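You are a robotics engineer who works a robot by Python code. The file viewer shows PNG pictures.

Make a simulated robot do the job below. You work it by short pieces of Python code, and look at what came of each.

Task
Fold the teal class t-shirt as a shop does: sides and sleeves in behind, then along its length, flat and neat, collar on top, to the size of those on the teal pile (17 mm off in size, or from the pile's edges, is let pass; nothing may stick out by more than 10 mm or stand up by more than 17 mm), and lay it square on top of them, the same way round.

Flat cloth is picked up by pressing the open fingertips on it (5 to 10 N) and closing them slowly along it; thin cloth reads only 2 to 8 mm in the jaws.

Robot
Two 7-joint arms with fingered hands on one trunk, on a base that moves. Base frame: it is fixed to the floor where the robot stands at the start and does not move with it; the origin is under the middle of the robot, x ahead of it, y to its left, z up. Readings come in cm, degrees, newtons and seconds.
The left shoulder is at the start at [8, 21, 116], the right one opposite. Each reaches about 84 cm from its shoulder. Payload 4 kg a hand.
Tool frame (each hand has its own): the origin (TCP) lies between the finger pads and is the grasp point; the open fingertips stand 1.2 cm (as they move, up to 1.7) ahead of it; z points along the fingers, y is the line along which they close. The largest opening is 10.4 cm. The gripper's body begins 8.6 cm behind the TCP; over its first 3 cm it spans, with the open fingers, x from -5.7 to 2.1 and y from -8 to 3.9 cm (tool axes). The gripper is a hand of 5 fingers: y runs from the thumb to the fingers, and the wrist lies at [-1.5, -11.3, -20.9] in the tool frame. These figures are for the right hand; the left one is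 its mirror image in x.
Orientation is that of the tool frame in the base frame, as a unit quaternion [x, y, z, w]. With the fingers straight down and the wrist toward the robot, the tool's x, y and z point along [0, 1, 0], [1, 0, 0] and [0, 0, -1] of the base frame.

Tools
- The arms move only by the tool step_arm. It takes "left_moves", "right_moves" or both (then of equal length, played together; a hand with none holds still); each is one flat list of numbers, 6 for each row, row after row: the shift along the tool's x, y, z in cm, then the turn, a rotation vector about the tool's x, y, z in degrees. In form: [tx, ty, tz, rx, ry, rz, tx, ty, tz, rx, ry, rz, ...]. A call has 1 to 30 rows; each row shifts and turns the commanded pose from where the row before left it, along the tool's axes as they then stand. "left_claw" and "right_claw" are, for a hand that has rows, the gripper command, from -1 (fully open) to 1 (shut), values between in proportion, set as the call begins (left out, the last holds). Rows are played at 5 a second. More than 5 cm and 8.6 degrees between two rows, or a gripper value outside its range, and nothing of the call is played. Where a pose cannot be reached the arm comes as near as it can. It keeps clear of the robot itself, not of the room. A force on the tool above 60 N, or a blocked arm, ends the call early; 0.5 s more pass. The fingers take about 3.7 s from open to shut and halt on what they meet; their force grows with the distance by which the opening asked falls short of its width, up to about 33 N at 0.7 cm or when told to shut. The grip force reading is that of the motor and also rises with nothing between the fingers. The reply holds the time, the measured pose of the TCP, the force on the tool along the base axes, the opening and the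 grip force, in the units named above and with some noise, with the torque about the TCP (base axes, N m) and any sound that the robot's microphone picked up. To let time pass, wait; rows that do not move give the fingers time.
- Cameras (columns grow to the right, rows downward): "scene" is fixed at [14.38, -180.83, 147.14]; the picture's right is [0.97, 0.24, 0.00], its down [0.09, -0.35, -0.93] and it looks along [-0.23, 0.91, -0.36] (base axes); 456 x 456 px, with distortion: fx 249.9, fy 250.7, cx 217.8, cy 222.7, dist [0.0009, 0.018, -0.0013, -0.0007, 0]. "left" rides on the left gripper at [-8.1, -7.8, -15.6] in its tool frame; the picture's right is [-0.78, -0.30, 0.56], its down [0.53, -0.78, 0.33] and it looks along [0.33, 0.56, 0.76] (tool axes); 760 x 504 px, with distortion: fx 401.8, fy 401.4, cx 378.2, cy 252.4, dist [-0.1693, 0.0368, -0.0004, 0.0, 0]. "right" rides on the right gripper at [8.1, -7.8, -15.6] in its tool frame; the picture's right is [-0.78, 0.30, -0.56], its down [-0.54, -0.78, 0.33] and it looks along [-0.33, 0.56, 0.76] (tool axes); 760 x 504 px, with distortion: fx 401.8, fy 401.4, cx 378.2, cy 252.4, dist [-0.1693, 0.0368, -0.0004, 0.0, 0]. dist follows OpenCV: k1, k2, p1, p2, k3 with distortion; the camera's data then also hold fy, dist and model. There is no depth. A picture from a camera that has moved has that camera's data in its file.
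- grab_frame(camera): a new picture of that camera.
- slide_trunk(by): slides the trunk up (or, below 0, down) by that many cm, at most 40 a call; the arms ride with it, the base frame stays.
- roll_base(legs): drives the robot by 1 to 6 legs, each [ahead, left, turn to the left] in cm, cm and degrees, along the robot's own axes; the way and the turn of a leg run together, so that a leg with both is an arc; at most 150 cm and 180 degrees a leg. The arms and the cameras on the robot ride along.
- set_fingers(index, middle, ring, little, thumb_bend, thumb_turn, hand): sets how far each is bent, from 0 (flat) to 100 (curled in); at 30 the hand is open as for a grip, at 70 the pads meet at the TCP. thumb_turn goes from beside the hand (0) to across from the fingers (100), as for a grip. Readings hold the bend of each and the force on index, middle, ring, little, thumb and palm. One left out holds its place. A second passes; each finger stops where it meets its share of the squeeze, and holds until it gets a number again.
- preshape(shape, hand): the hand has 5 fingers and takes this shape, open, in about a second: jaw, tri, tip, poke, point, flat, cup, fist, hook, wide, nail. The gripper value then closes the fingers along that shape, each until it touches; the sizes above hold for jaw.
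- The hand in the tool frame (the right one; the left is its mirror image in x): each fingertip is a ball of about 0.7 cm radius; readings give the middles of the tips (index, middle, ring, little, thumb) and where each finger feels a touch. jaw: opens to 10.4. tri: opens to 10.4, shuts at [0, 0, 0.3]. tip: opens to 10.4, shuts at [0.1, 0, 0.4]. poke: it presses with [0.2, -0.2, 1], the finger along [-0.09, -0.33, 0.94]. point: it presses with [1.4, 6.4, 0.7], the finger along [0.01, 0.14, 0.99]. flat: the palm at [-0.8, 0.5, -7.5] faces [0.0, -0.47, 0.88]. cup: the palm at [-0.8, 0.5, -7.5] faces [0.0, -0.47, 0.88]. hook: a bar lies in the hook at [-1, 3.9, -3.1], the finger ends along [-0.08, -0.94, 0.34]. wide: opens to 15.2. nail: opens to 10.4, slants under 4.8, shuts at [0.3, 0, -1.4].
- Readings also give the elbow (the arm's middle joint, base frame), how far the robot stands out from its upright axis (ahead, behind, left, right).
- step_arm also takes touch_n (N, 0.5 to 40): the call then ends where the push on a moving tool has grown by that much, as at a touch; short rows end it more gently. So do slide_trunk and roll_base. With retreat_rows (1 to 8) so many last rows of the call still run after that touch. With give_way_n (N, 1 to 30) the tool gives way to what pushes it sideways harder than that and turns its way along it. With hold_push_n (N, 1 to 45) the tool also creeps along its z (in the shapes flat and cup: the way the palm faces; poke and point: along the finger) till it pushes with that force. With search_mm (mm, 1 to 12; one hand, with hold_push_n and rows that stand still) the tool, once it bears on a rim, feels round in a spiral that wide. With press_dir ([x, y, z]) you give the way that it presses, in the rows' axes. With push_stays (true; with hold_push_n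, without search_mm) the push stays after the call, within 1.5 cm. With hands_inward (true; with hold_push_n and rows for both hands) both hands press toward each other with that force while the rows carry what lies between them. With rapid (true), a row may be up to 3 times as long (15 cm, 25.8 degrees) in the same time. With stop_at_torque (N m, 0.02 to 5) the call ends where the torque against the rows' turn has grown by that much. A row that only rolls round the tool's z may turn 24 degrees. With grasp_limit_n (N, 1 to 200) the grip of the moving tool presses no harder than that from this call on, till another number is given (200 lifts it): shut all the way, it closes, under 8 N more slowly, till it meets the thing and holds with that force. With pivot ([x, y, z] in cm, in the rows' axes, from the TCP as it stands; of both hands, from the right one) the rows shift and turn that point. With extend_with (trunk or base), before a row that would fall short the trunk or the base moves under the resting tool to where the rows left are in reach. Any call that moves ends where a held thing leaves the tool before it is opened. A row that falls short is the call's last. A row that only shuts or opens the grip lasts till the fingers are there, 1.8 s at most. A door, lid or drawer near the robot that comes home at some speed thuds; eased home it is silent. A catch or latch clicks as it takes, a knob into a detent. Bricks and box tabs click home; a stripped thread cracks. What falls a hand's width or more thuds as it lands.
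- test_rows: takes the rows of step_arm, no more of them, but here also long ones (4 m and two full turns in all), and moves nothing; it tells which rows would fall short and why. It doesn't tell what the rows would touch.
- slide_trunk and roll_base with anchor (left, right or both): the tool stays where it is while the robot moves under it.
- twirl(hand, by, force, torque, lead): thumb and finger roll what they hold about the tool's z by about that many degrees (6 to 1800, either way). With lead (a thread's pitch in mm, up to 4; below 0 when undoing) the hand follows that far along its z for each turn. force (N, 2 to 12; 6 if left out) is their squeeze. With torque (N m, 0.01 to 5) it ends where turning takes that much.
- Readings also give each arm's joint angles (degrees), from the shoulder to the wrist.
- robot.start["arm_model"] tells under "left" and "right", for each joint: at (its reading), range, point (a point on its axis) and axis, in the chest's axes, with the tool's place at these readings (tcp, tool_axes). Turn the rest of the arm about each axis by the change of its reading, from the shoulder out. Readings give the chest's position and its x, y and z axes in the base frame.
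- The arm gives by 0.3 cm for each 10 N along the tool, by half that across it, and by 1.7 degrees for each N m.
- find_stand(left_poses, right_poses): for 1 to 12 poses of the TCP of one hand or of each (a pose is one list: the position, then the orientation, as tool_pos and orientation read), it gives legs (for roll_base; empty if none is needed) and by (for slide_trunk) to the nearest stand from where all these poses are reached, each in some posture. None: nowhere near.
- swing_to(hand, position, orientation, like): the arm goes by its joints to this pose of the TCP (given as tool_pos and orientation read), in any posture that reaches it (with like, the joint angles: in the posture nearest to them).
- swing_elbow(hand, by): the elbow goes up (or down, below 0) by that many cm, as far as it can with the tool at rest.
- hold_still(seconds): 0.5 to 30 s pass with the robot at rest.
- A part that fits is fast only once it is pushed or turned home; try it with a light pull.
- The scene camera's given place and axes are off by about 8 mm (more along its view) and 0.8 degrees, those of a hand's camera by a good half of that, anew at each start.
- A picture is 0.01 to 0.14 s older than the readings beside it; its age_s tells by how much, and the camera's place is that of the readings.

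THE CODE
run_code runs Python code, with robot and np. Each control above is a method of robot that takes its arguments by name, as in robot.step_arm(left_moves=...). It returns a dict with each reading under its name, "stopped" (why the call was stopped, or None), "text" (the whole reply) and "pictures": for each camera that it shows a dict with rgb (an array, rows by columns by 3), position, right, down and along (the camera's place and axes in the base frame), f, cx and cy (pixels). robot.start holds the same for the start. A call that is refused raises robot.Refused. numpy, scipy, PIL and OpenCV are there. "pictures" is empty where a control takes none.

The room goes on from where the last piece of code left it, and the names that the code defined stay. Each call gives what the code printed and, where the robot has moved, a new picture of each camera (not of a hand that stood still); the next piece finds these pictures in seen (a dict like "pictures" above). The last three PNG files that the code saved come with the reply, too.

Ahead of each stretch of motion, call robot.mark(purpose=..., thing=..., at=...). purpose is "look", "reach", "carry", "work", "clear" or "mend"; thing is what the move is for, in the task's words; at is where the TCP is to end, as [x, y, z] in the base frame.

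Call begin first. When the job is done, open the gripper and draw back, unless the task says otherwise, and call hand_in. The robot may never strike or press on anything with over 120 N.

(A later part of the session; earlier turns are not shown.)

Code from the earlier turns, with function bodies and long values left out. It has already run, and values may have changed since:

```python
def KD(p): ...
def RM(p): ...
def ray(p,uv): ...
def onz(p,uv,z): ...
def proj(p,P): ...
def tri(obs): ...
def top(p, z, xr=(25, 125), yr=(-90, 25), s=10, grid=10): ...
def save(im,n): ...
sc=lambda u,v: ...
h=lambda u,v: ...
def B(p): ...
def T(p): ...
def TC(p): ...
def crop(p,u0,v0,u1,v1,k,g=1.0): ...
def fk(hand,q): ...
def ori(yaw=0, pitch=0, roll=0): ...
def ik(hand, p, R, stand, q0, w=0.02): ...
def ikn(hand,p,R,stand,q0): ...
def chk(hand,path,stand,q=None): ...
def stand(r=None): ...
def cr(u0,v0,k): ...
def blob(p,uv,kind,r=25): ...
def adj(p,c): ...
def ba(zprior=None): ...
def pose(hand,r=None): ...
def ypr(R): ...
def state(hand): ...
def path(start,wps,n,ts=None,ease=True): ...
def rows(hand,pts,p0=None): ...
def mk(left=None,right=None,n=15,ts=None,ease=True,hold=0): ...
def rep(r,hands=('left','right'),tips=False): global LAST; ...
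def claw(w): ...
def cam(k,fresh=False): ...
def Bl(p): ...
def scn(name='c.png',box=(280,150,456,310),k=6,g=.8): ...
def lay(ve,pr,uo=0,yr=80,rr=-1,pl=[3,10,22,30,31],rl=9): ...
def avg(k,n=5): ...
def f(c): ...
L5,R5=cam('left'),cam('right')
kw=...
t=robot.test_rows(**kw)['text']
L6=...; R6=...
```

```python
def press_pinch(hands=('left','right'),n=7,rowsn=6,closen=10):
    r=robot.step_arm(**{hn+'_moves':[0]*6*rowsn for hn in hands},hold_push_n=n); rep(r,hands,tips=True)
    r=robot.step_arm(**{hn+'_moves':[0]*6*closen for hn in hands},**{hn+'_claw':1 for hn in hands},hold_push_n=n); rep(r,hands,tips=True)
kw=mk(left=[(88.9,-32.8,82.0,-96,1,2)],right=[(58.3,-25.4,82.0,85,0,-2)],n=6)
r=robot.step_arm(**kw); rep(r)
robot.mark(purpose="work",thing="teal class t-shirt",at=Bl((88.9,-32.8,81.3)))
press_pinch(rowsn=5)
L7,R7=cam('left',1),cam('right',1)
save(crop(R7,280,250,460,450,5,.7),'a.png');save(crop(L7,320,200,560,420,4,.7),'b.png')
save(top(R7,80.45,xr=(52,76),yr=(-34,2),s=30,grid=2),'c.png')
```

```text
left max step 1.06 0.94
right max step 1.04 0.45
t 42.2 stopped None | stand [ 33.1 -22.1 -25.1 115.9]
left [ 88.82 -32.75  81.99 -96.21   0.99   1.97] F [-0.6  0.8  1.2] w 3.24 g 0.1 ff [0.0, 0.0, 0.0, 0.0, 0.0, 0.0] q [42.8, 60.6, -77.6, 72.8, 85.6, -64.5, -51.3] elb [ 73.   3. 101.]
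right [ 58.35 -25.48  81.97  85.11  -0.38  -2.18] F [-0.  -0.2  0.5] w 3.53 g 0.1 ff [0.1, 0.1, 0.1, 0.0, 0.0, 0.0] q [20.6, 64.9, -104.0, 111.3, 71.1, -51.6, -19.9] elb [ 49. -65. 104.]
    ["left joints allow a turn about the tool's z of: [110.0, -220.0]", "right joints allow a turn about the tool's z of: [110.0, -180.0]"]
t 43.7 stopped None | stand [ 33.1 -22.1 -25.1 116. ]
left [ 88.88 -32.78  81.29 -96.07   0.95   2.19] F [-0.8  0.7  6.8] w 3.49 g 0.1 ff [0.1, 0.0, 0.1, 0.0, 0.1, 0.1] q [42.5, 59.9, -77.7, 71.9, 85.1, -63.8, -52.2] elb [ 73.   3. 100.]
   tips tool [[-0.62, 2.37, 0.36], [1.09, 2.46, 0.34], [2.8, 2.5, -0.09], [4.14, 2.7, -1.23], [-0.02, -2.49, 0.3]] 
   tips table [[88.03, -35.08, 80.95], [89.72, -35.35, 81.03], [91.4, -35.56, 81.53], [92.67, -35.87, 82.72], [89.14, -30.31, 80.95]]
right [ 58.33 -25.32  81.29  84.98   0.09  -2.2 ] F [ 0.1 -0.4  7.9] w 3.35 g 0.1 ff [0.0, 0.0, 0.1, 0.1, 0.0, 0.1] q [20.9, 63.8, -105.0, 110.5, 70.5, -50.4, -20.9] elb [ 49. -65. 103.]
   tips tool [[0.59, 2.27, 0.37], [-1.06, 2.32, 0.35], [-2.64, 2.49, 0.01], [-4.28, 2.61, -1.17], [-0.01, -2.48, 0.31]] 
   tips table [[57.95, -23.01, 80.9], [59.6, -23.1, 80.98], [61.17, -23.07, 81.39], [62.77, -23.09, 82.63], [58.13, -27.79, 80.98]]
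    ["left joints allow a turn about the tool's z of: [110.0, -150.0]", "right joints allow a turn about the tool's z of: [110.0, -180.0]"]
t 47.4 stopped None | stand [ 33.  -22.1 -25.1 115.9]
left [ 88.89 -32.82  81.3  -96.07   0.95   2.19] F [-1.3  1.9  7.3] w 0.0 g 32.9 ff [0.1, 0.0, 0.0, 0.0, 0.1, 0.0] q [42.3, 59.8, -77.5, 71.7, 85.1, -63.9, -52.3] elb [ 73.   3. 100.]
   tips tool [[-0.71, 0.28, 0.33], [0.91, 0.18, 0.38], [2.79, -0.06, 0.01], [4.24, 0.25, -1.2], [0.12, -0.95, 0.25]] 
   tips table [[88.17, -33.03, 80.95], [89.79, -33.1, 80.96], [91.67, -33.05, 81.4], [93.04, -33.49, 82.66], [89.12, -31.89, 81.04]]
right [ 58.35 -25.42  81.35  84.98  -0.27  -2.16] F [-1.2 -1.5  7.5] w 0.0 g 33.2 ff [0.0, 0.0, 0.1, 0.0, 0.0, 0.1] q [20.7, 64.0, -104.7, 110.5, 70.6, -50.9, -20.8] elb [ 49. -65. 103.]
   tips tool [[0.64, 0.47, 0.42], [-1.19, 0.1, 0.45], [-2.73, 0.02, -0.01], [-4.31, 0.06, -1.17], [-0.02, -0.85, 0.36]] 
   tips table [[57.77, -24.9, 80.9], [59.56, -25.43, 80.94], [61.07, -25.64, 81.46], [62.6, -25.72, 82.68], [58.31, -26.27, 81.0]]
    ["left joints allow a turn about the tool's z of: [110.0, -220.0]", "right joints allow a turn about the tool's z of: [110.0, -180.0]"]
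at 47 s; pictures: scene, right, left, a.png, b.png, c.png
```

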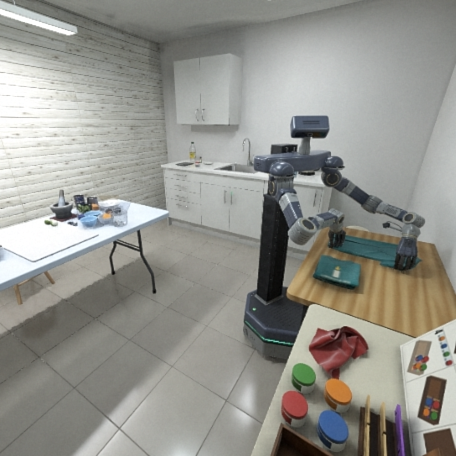

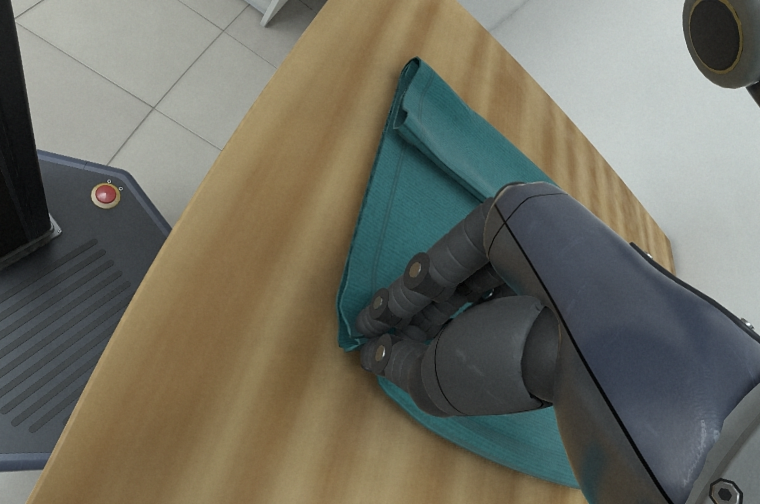

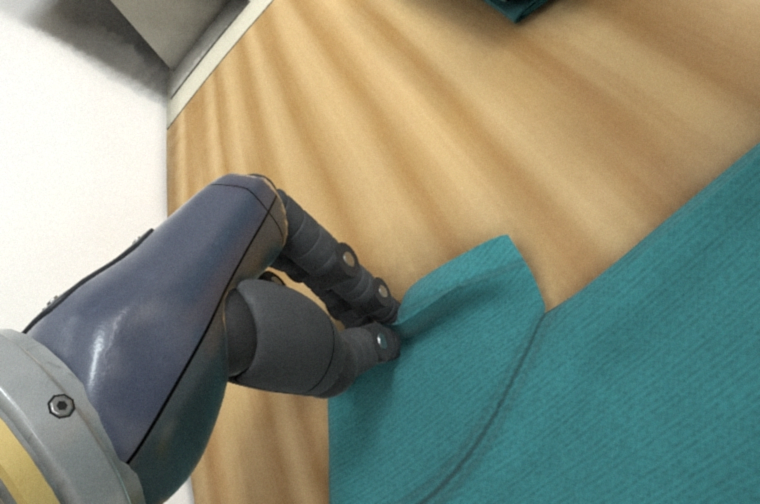

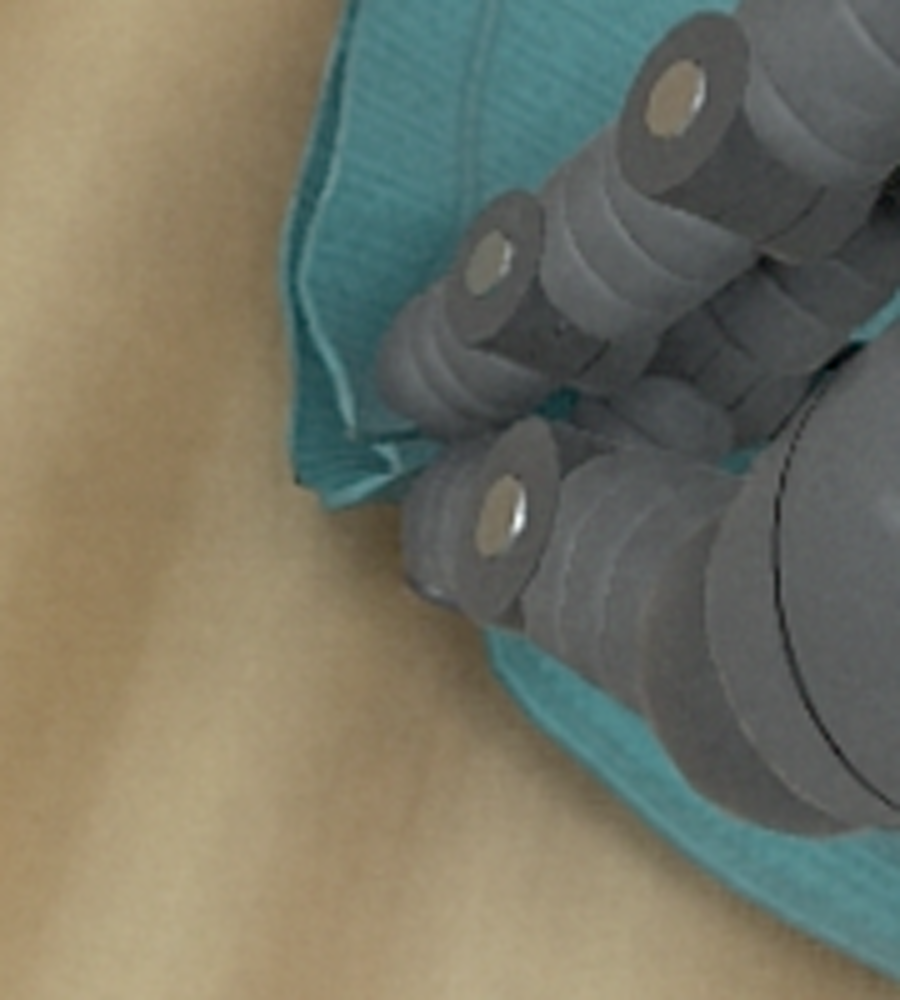

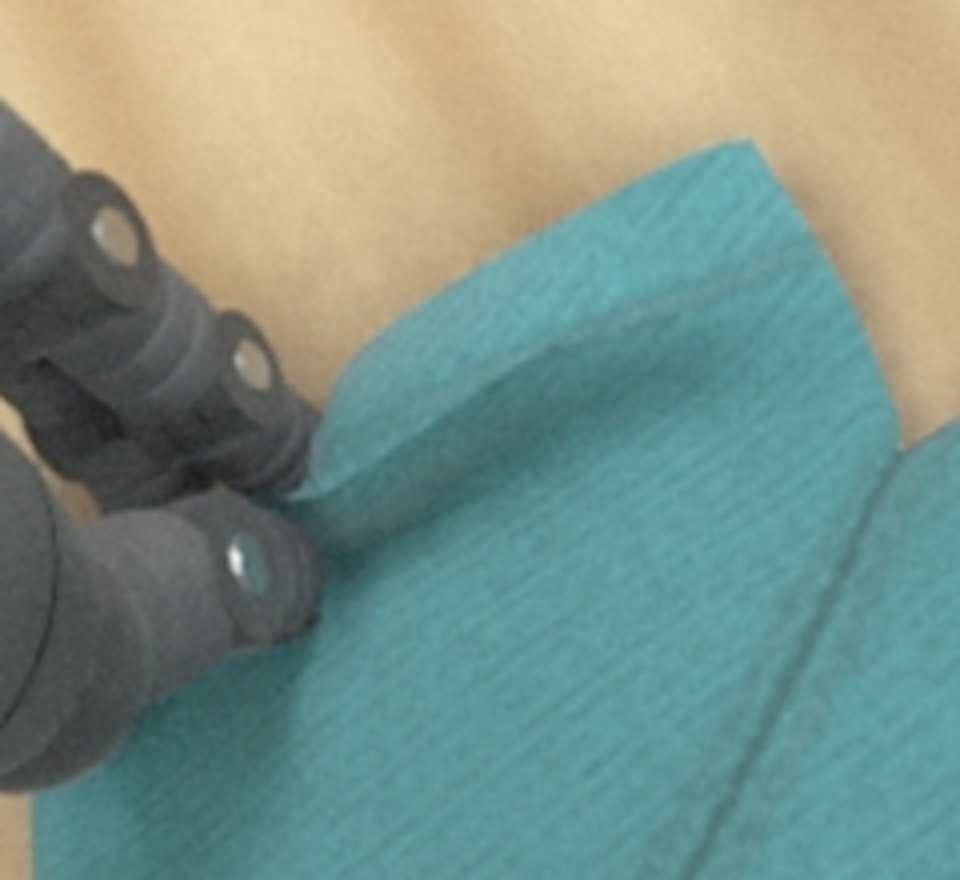

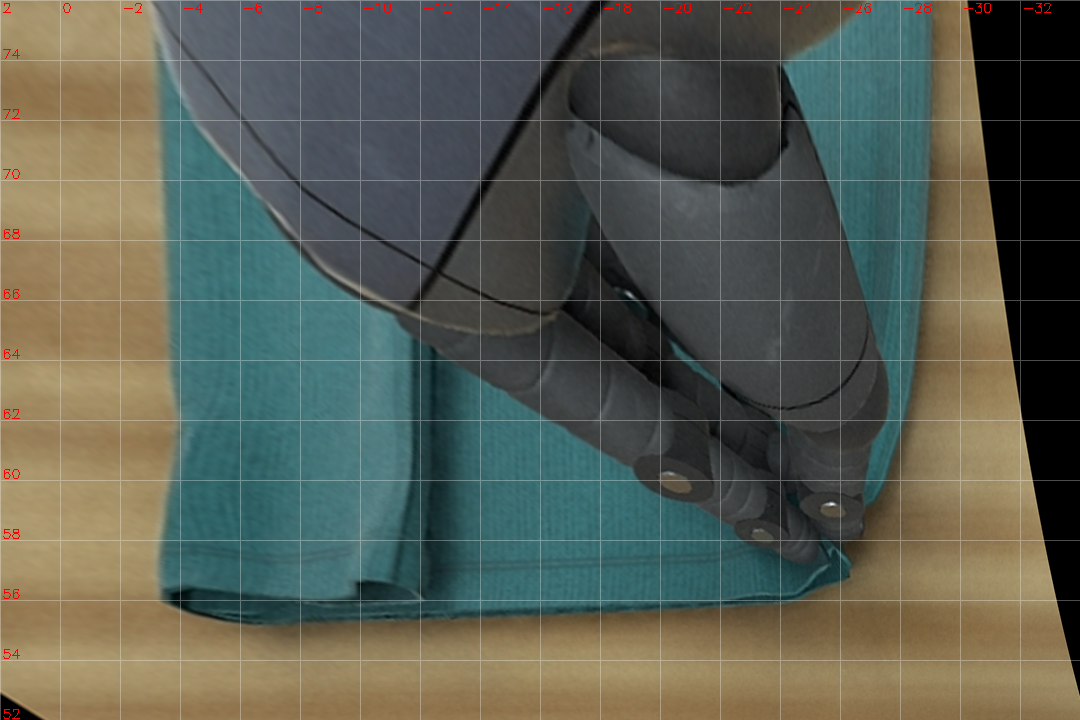

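```python
print(onz(L6,(584,377),80.45),onz(L7,(545,313),80.45))
robot.mark(purpose="work",thing="teal class t-shirt",at=Bl((88.8,-11.2,83)))
kw=mk(left=[(88.9,-30.5,85.5,-94,3,2),(88.9,-23,89.5,-90,12,3),(88.8,-15,87.3,-86,24,4)],right=[(58.3,-24.9,83.2,85,-3,-2),(58.3,-22.6,84.8,85,-12,-1),(58.3,-19.9,84.3,85,-24,0)],n=15,ts=[0,.25,.62,1])
t=robot.test_rows(**kw)['text'];print(t.split('\n')[0])
if t.startswith('every'):
    r=robot.step_arm(**kw); rep(r); scn(box=(300,200,456,310),k=7)
```

```text
[ 82.49678892 -27.3046836   80.45      ] [ 82.18714803 -29.09289323  80.45      ]
left max step 2.12 2.85
right max step 0.71 2.69
every row is in reach
t 51.0 stopped None | stand [ 33.1 -22.1 -25.1 116. ]
left [ 88.86 -14.91  87.04 -86.24  23.73   3.86] F [-0.8 -0.4 -0.2] w 0.0 g 33.0 ff [0.1, 0.1, 0.0, 0.0, 0.0, 0.1] q [81.3, 46.8, -68.8, 83.5, 100.0, -76.8, -73.9] elb [59. 12. 95.]
right [ 58.38 -19.9   84.01  85.04 -23.87  -0.17] F [-1.6 -2.1 -1.3] w 0.0 g 32.6 ff [0.1, 0.1, 0.1, 0.0, 0.1, 0.0] q [-14.0, 75.5, -94.4, 96.6, 74.5, -74.4, 1.2] elb [ 59. -52. 109.]
    ["left joints allow a turn about the tool's z of: [120.0, -150.0]", "right joints allow a turn about the tool's z of: [150.0, -130.0]"]
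at 51 s; pictures: scene, right, left, c.png
```

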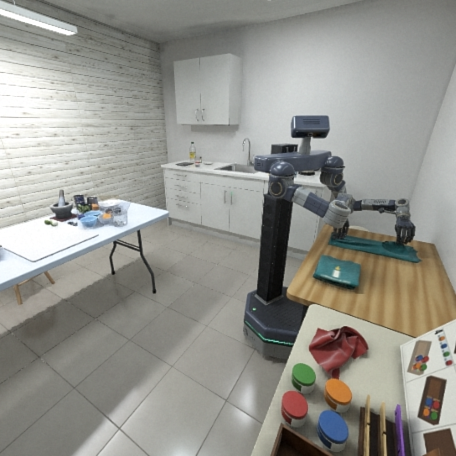

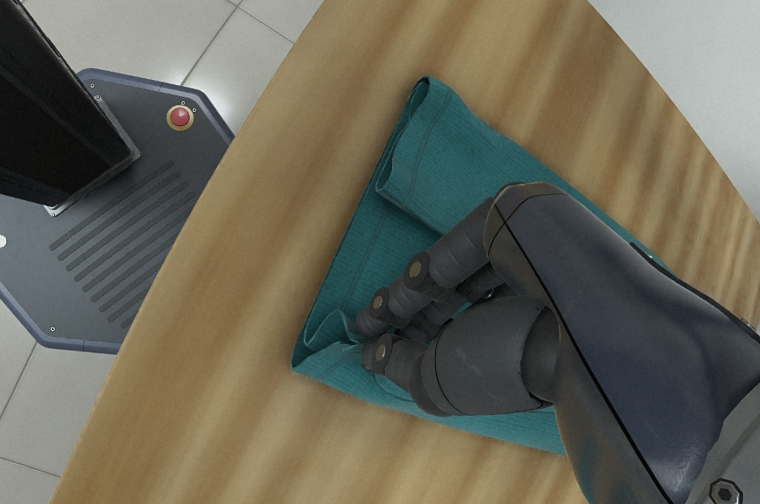

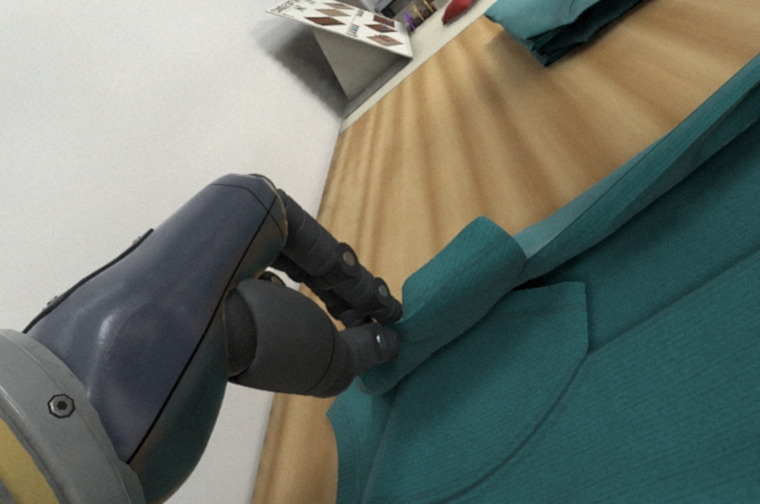

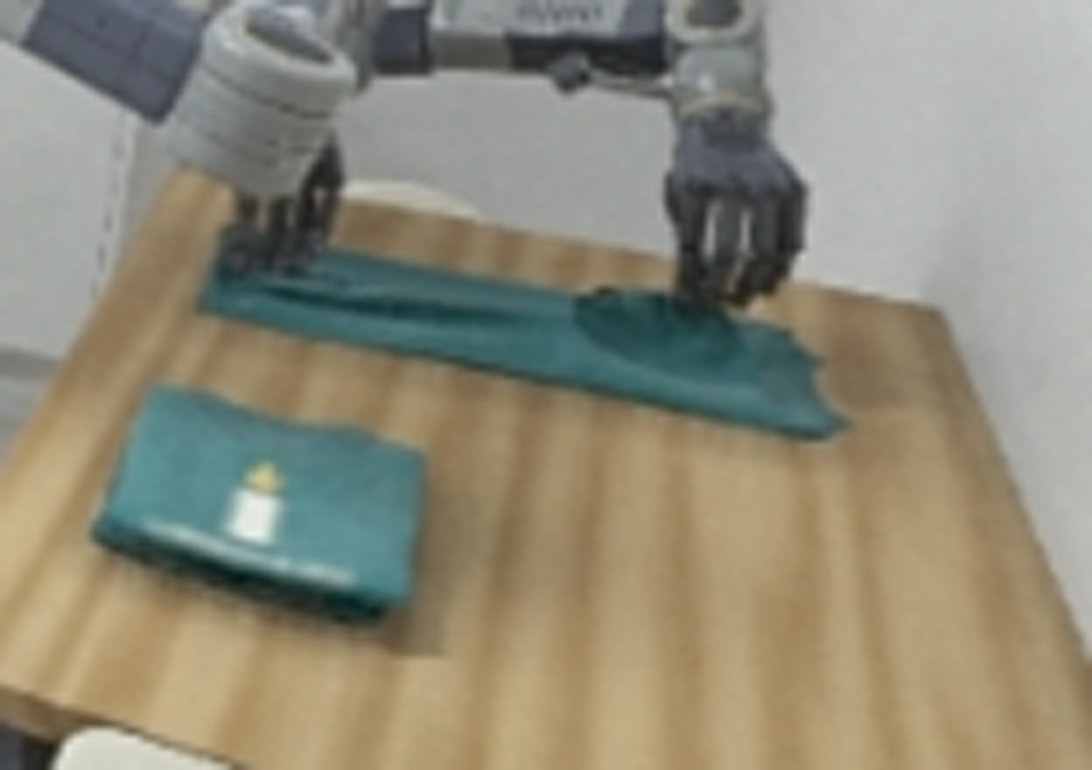

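```python
L8,R8=cam('left'),cam('right');C8=avg('scene',3)
print(R8['position'],L8['position'])
save(top(R8,81.0,xr=(52,90),yr=(-30,2),s=26,grid=2),'a.png')
save(top(L8,81.0,xr=(60,104),yr=(-34,2),s=22,grid=2),'b.png')
save(top(C8,80.8,xr=(50,105),yr=(-40,5),s=16,grid=5),'c.png')
```

```text
[ 49.96079294 -19.50238579 100.72333189] [78.65206624 -2.55418982 97.9561563 ]
at 51 s; pictures: a.png, b.png, c.png
```

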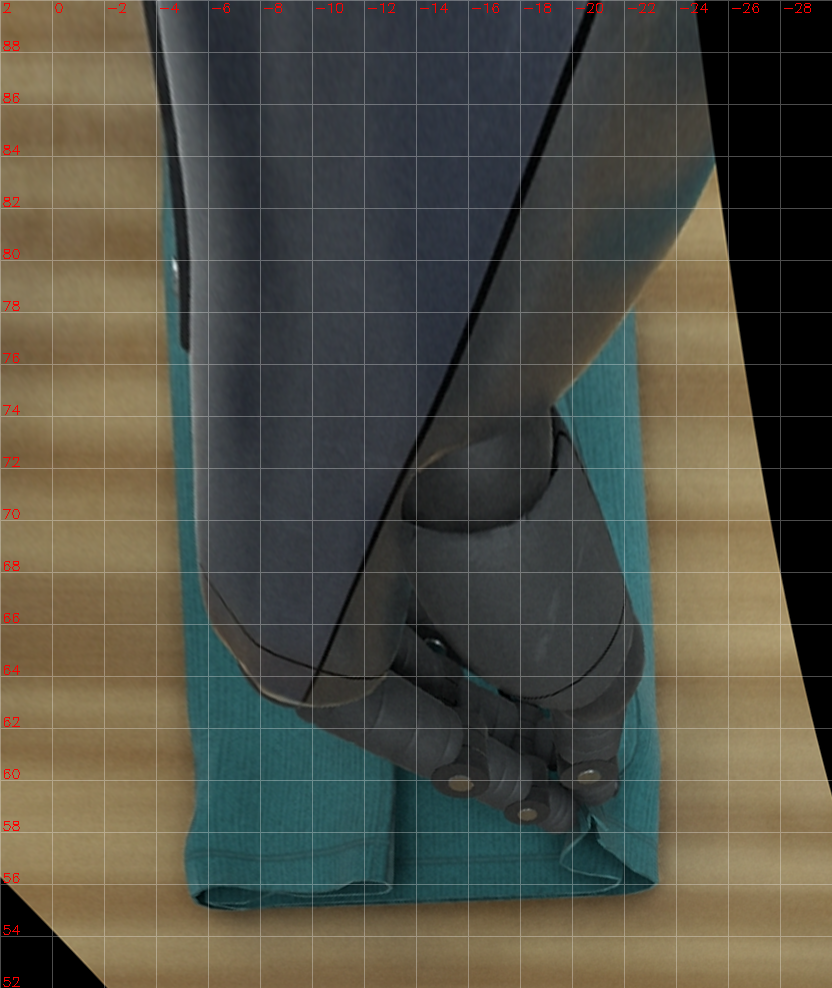

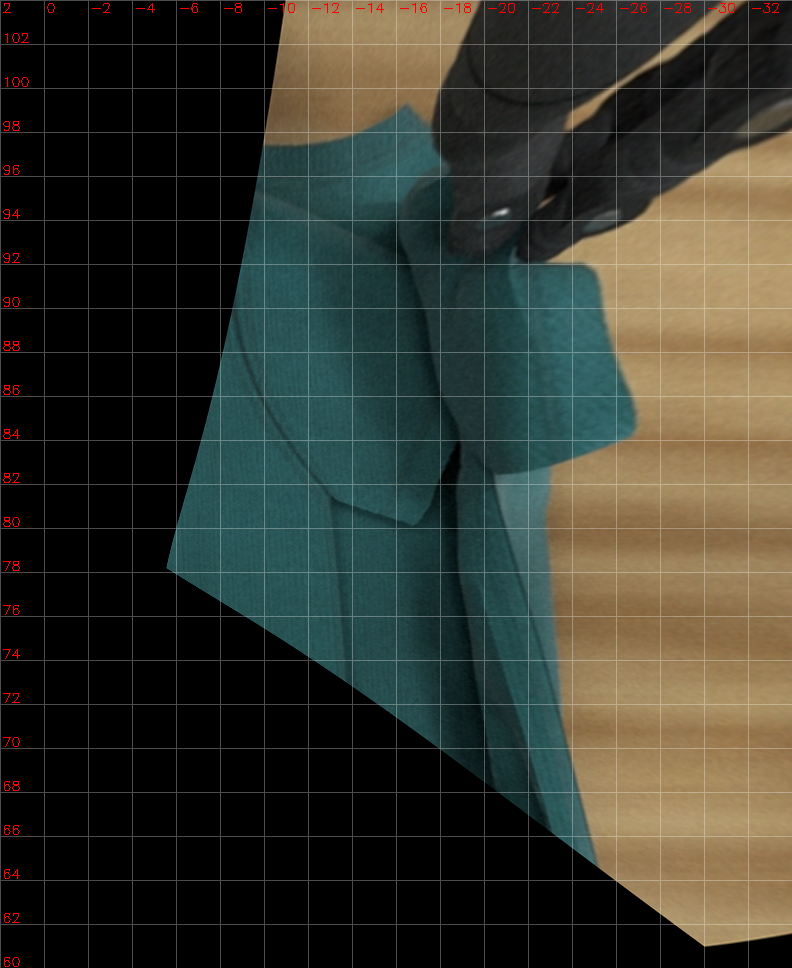

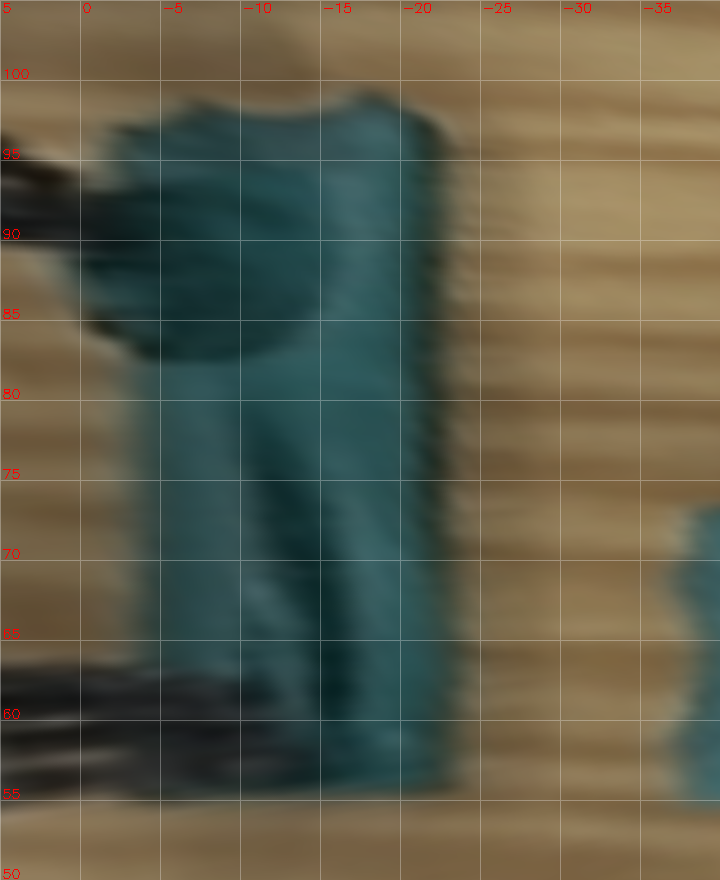

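```python
kw=mk(left=[(88.7,-12.3,85.2,-77,32,5),(88.6,-10.9,83.2,-70,38,6)],right=[(58.2,-18.4,83.5,86,-32,0),(58.1,-17.3,82.6,87,-40,0)],n=9,ts=[0,.55,1])
t=robot.test_rows(**kw)['text'];print(t.split('\n')[0])
if t.startswith('every'):
    r=robot.step_arm(**kw); rep(r,tips=True); scn(box=(300,200,456,310),k=7)
    L9,R9=cam('left',1),cam('right',1)
    save(top(R9,81.0,xr=(52,90),yr=(-30,2),s=26,grid=2),'a.png')
    save(crop(L9,300,100,700,450,3,.7),'b.png')
```

```text
left max step 0.82 3.27
right max step 0.44 2.5
every row is in reach
t 53.2 stopped None | stand [ 33.1 -22.1 -25.1 116. ]
left [ 88.61 -10.88  83.15 -69.96  37.88   6.31] F [-2.3 -0.7  0.6] w 0.0 g 33.5 ff [0.1, 0.0, 0.0, 0.0, 0.0, 0.1] q [98.8, 24.9, -65.1, 84.3, 95.8, -75.5, -86.0] elb [51.  6. 88.]
   tips tool [[-0.71, 0.28, 0.33], [0.91, 0.18, 0.38], [2.79, -0.06, 0.01], [4.24, 0.25, -1.2], [0.12, -0.95, 0.25]] 
   tips table [[88.14, -11.55, 83.0], [89.6, -10.85, 83.04], [91.13, -9.71, 83.35], [92.16, -8.71, 84.61], [88.54, -10.26, 82.38]]
right [ 58.09 -17.32  82.57  87.03 -40.09   0.1 ] F [-1.9  0.3 -1.6] w 0.0 g 33.0 ff [0.1, 0.0, 0.0, 0.0, 0.0, 0.0] q [-32.8, 78.1, -96.6, 79.1, 79.4, -84.5, 1.2] elb [ 61. -42. 110.]
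   tips tool [[0.64, 0.47, 0.42], [-1.19, 0.1, 0.45], [-2.73, 0.02, -0.01], [-4.31, 0.06, -1.17], [-0.15, -0.74, 0.3]] 
   tips table [[57.45, -17.19, 81.95], [59.26, -17.59, 82.16], [60.81, -17.44, 82.56], [62.43, -16.75, 83.42], [58.2, -18.08, 82.82]]
    ["left joints allow a turn about the tool's z of: [130.0, -50.0]", "right joints allow a turn about the tool's z of: [40.0, -80.0]"]
at 53 s; pictures: scene, right, left, c.png, a.png, b.png
```

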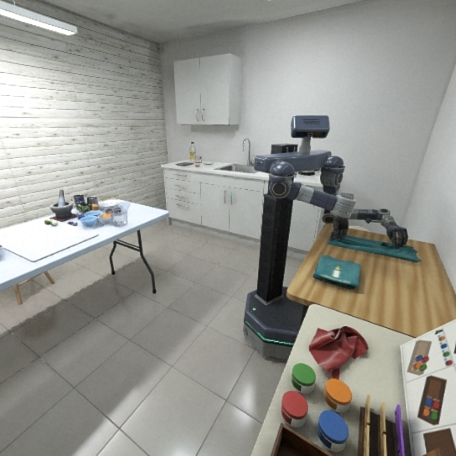

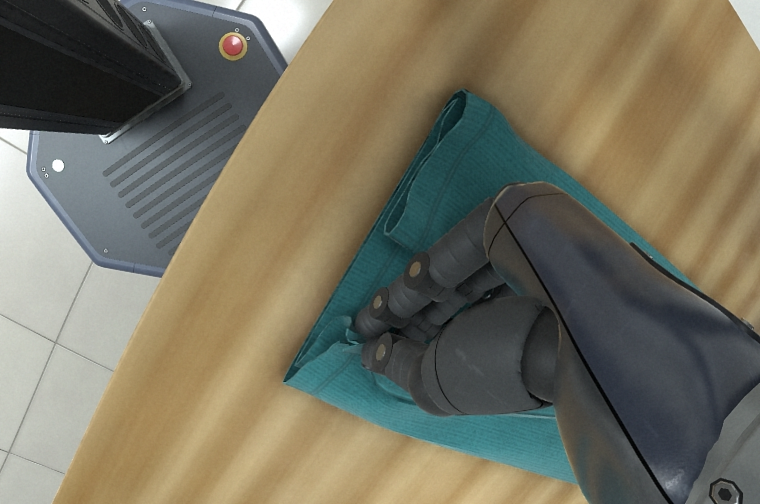

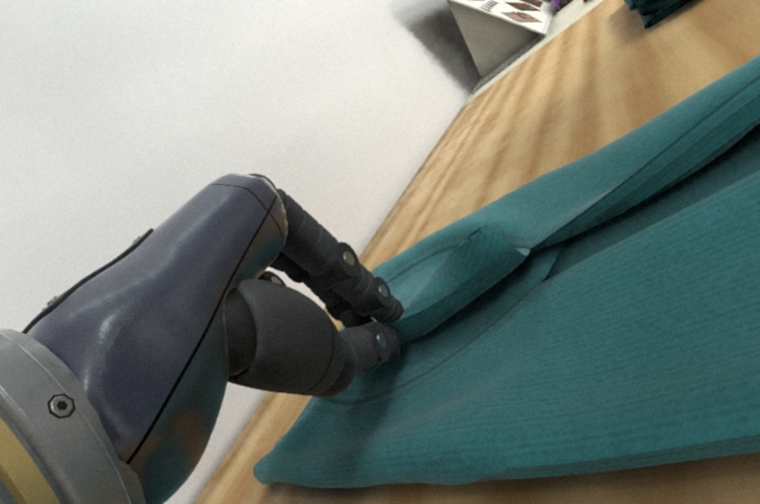

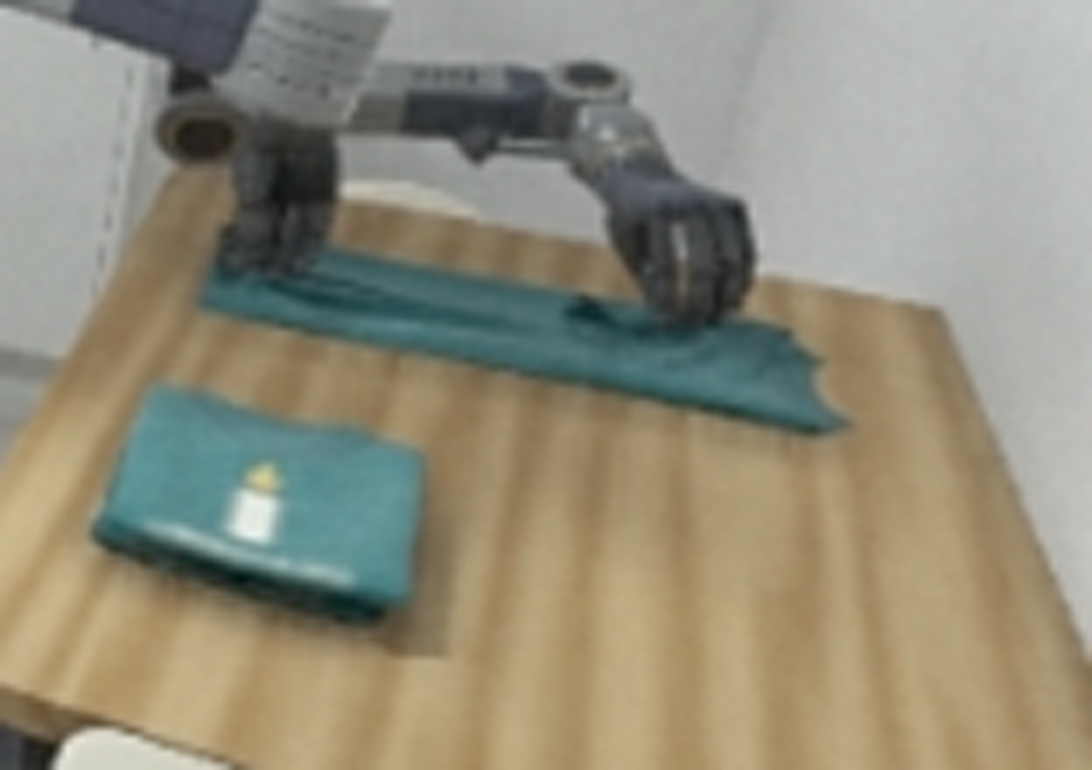

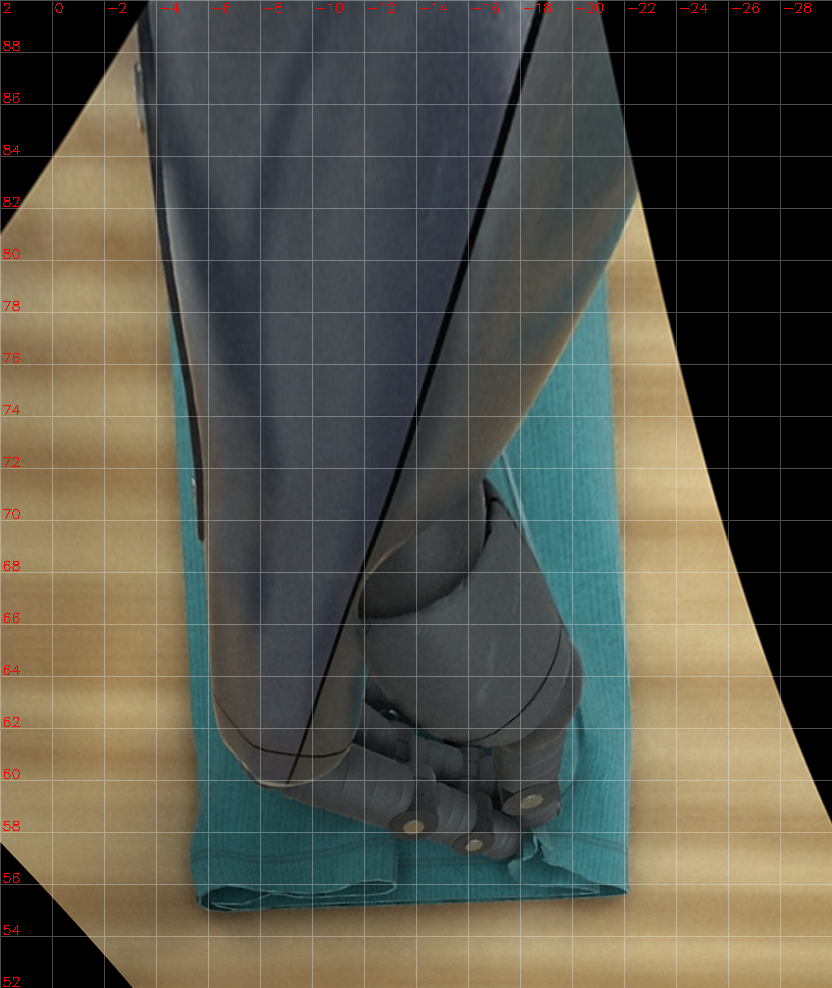

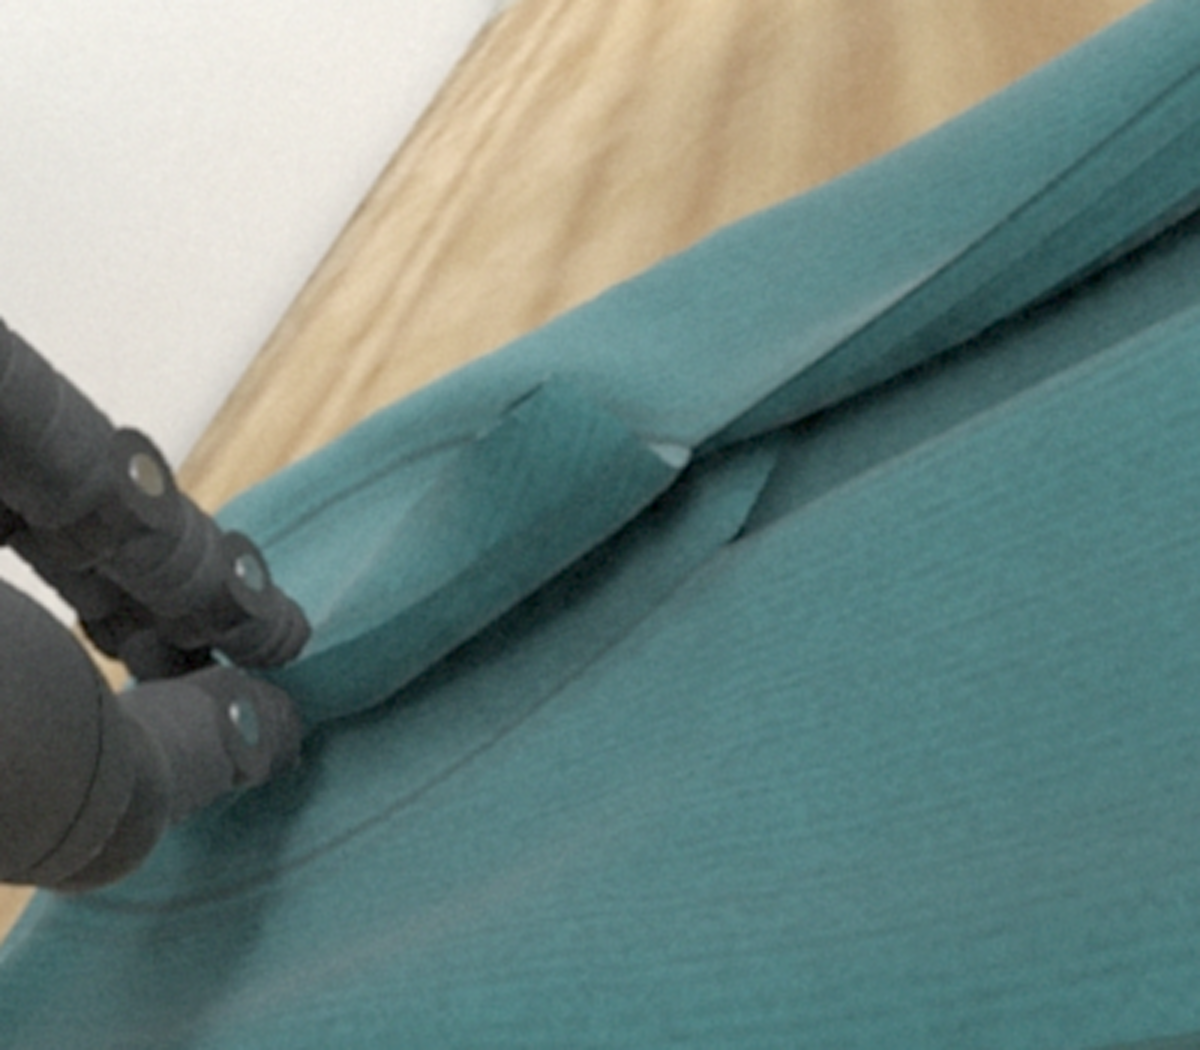

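```python
robot.mark(purpose="clear",thing="teal class t-shirt",at=Bl((87,-7,92)))
kw=mk(left=[(88.5,-10.4,84.1,-71,36,6),(88.0,-7.0,86.2,-74,26,6),(87.5,-6,93,-76,8,6)],right=[(58.1,-16.8,83.4,87,-39,0),(58.1,-13.6,85.3,86,-28,1),(58.1,-13,91,80,-6,1)],n=15,ts=[0,.42,.7,1],ease=False)
t=robot.test_rows(**kw)['text'];print(t.split('\n')[0])
if t.startswith('every'):
    r=robot.step_arm(**kw,left_claw=claw(3.8),right_claw=claw(3.8)); rep(r); scn(box=(300,200,456,310),k=7)
    L10,R10=cam('left',1),cam('right',1)
    save(top(R10,81.0,xr=(52,90),yr=(-30,2),s=26,grid=2),'a.png')
    save(top(L10,81.0,xr=(60,104),yr=(-34,2),s=22,grid=2),'b.png')
```

```text
left max step 1.96 4.7
right max step 1.63 6.14
every row is in reach
t 57.4 stopped None | stand [ 33.1 -22.1 -25.1 116. ]
left [ 87.49  -6.    92.98 -76.14   8.08   5.78] F [ 0.3  1.  -0.8] w 3.92 g 0.0 ff [0.0, 0.0, 0.0, 0.1, 0.0, 0.0] q [84.3, 49.1, -53.3, 96.3, 83.3, -93.3, -55.8] elb [59. 13. 95.]
right [ 58.02 -13.1   90.9   80.3   -6.14   0.99] F [-0.4 -0.3 -1.1] w 3.89 g 0.1 ff [0.1, 0.1, 0.0, 0.0, 0.0, 0.1] q [-13.6, 76.3, -85.2, 101.6, 73.5, -66.5, 9.4] elb [ 59. -52. 109.]
    ["left joints allow a turn about the tool's z of: [140.0, -120.0]", "right joints allow a turn about the tool's z of: [60.0, -160.0]"]
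at 57 s; pictures: scene, right, left, c.png, a.png, b.png
```

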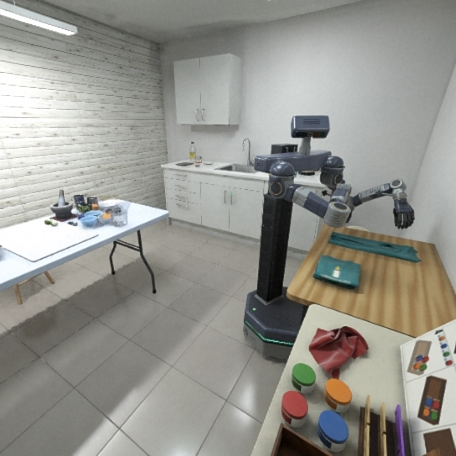

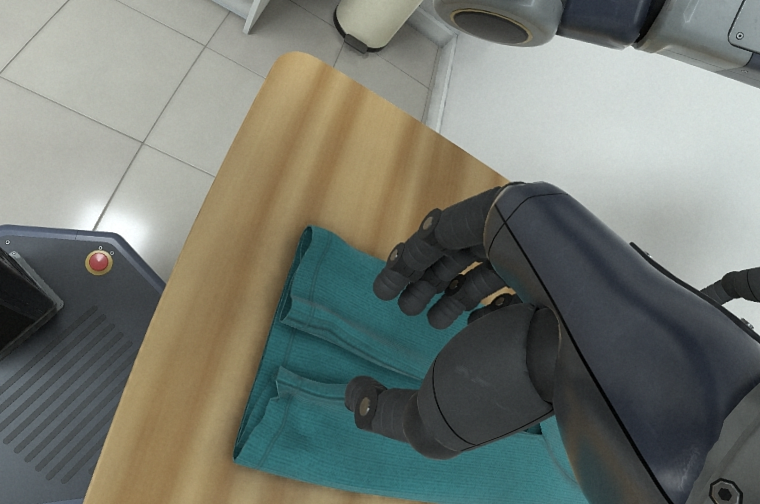

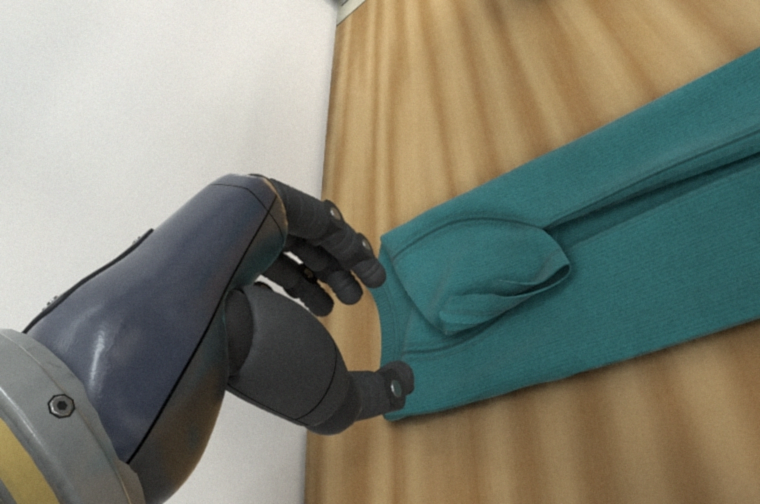

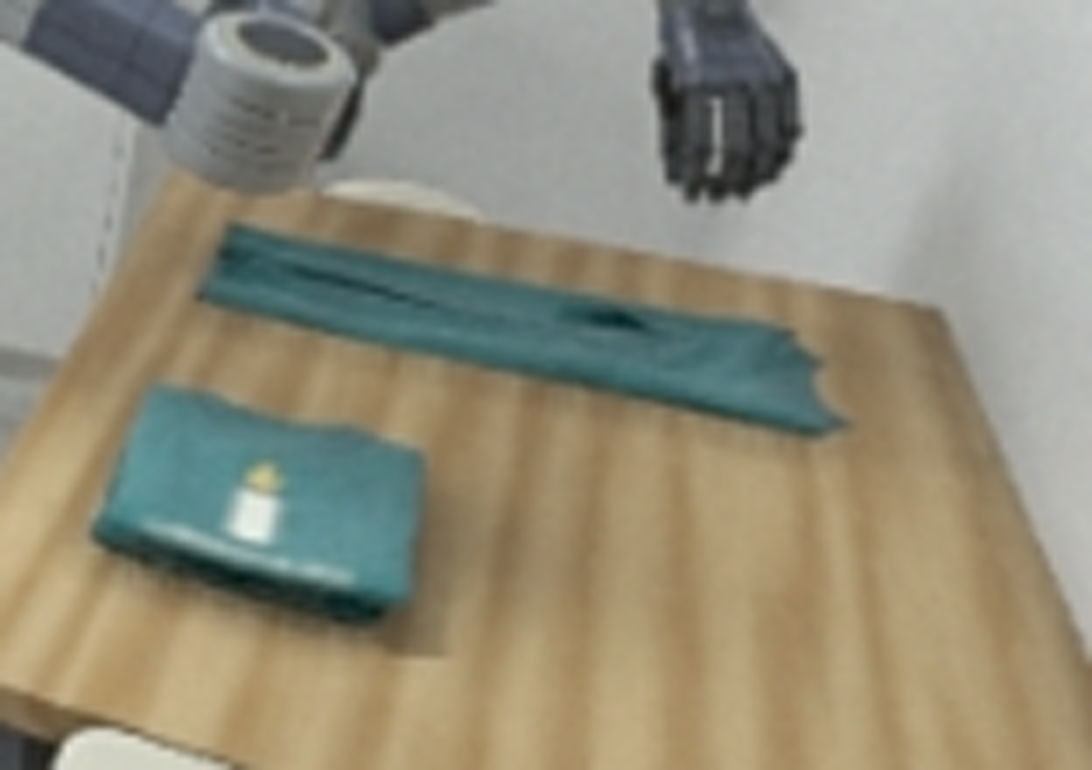

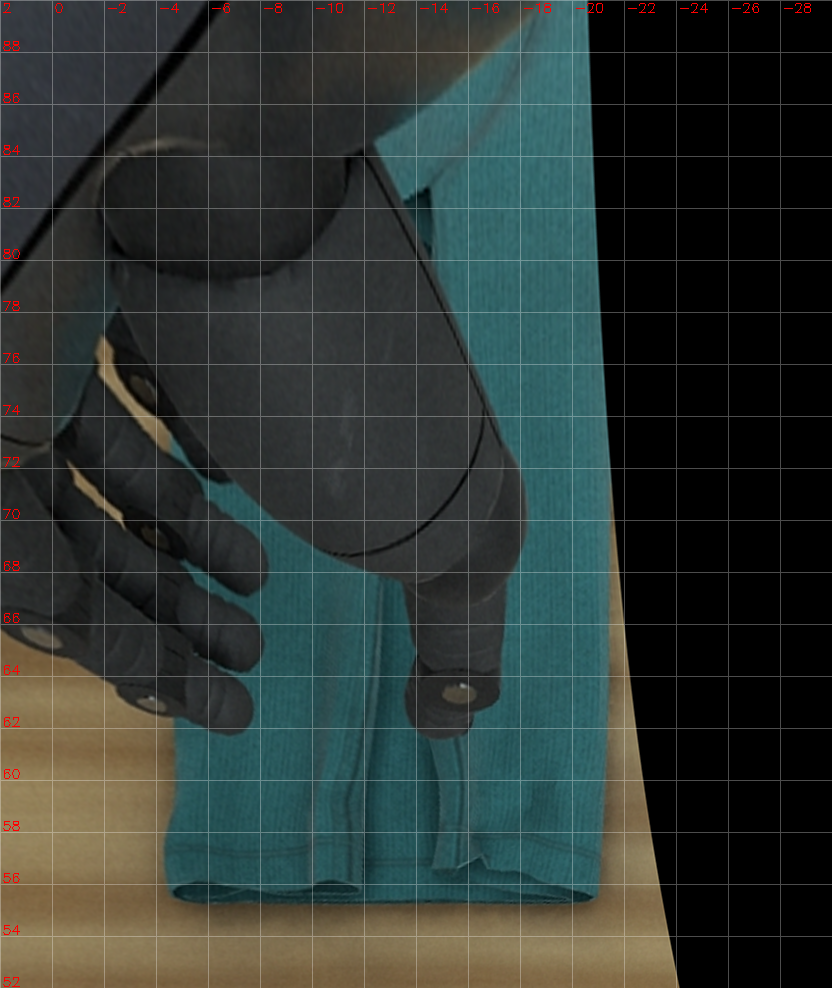

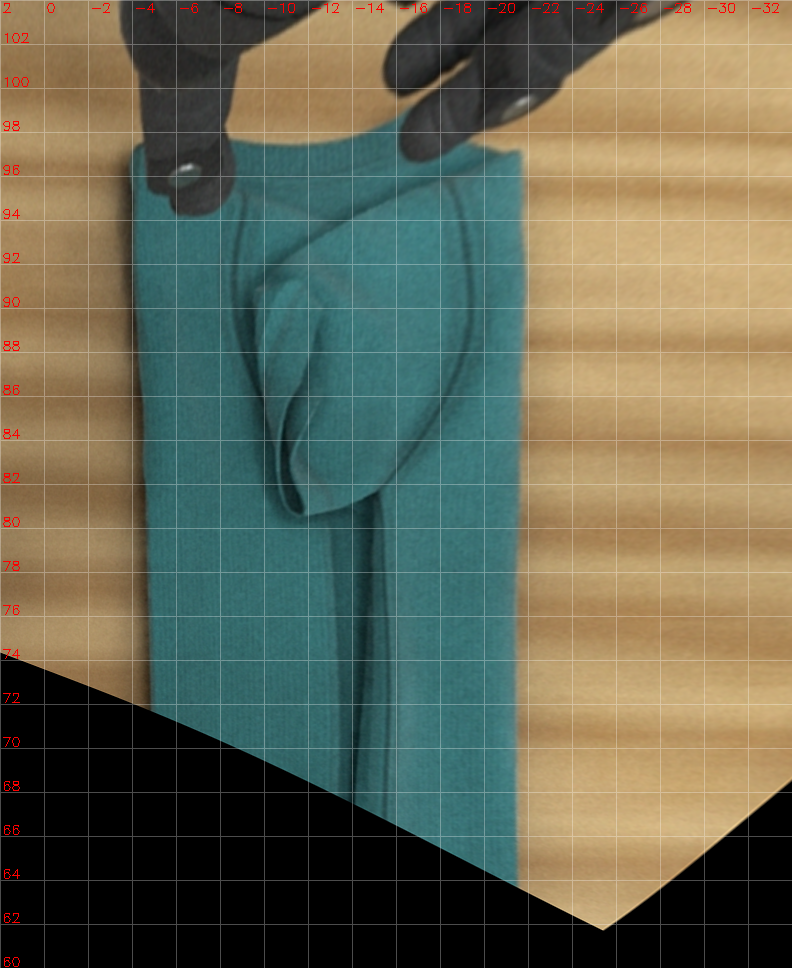

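```python
La=avg('left',4);Ca=avg('scene',4)
save(crop(La,420,220,600,360,7,.7),'a.png');save(crop(Ca,368,232,408,260,24,.7),'b.png')
print(La['position'],Ca['position'])
```

```text
[ 75.63661544   0.93829009 106.63573282] [  68.42482174 -168.06822133  147.04511081]
at 57 s; pictures: a.png, b.png
```

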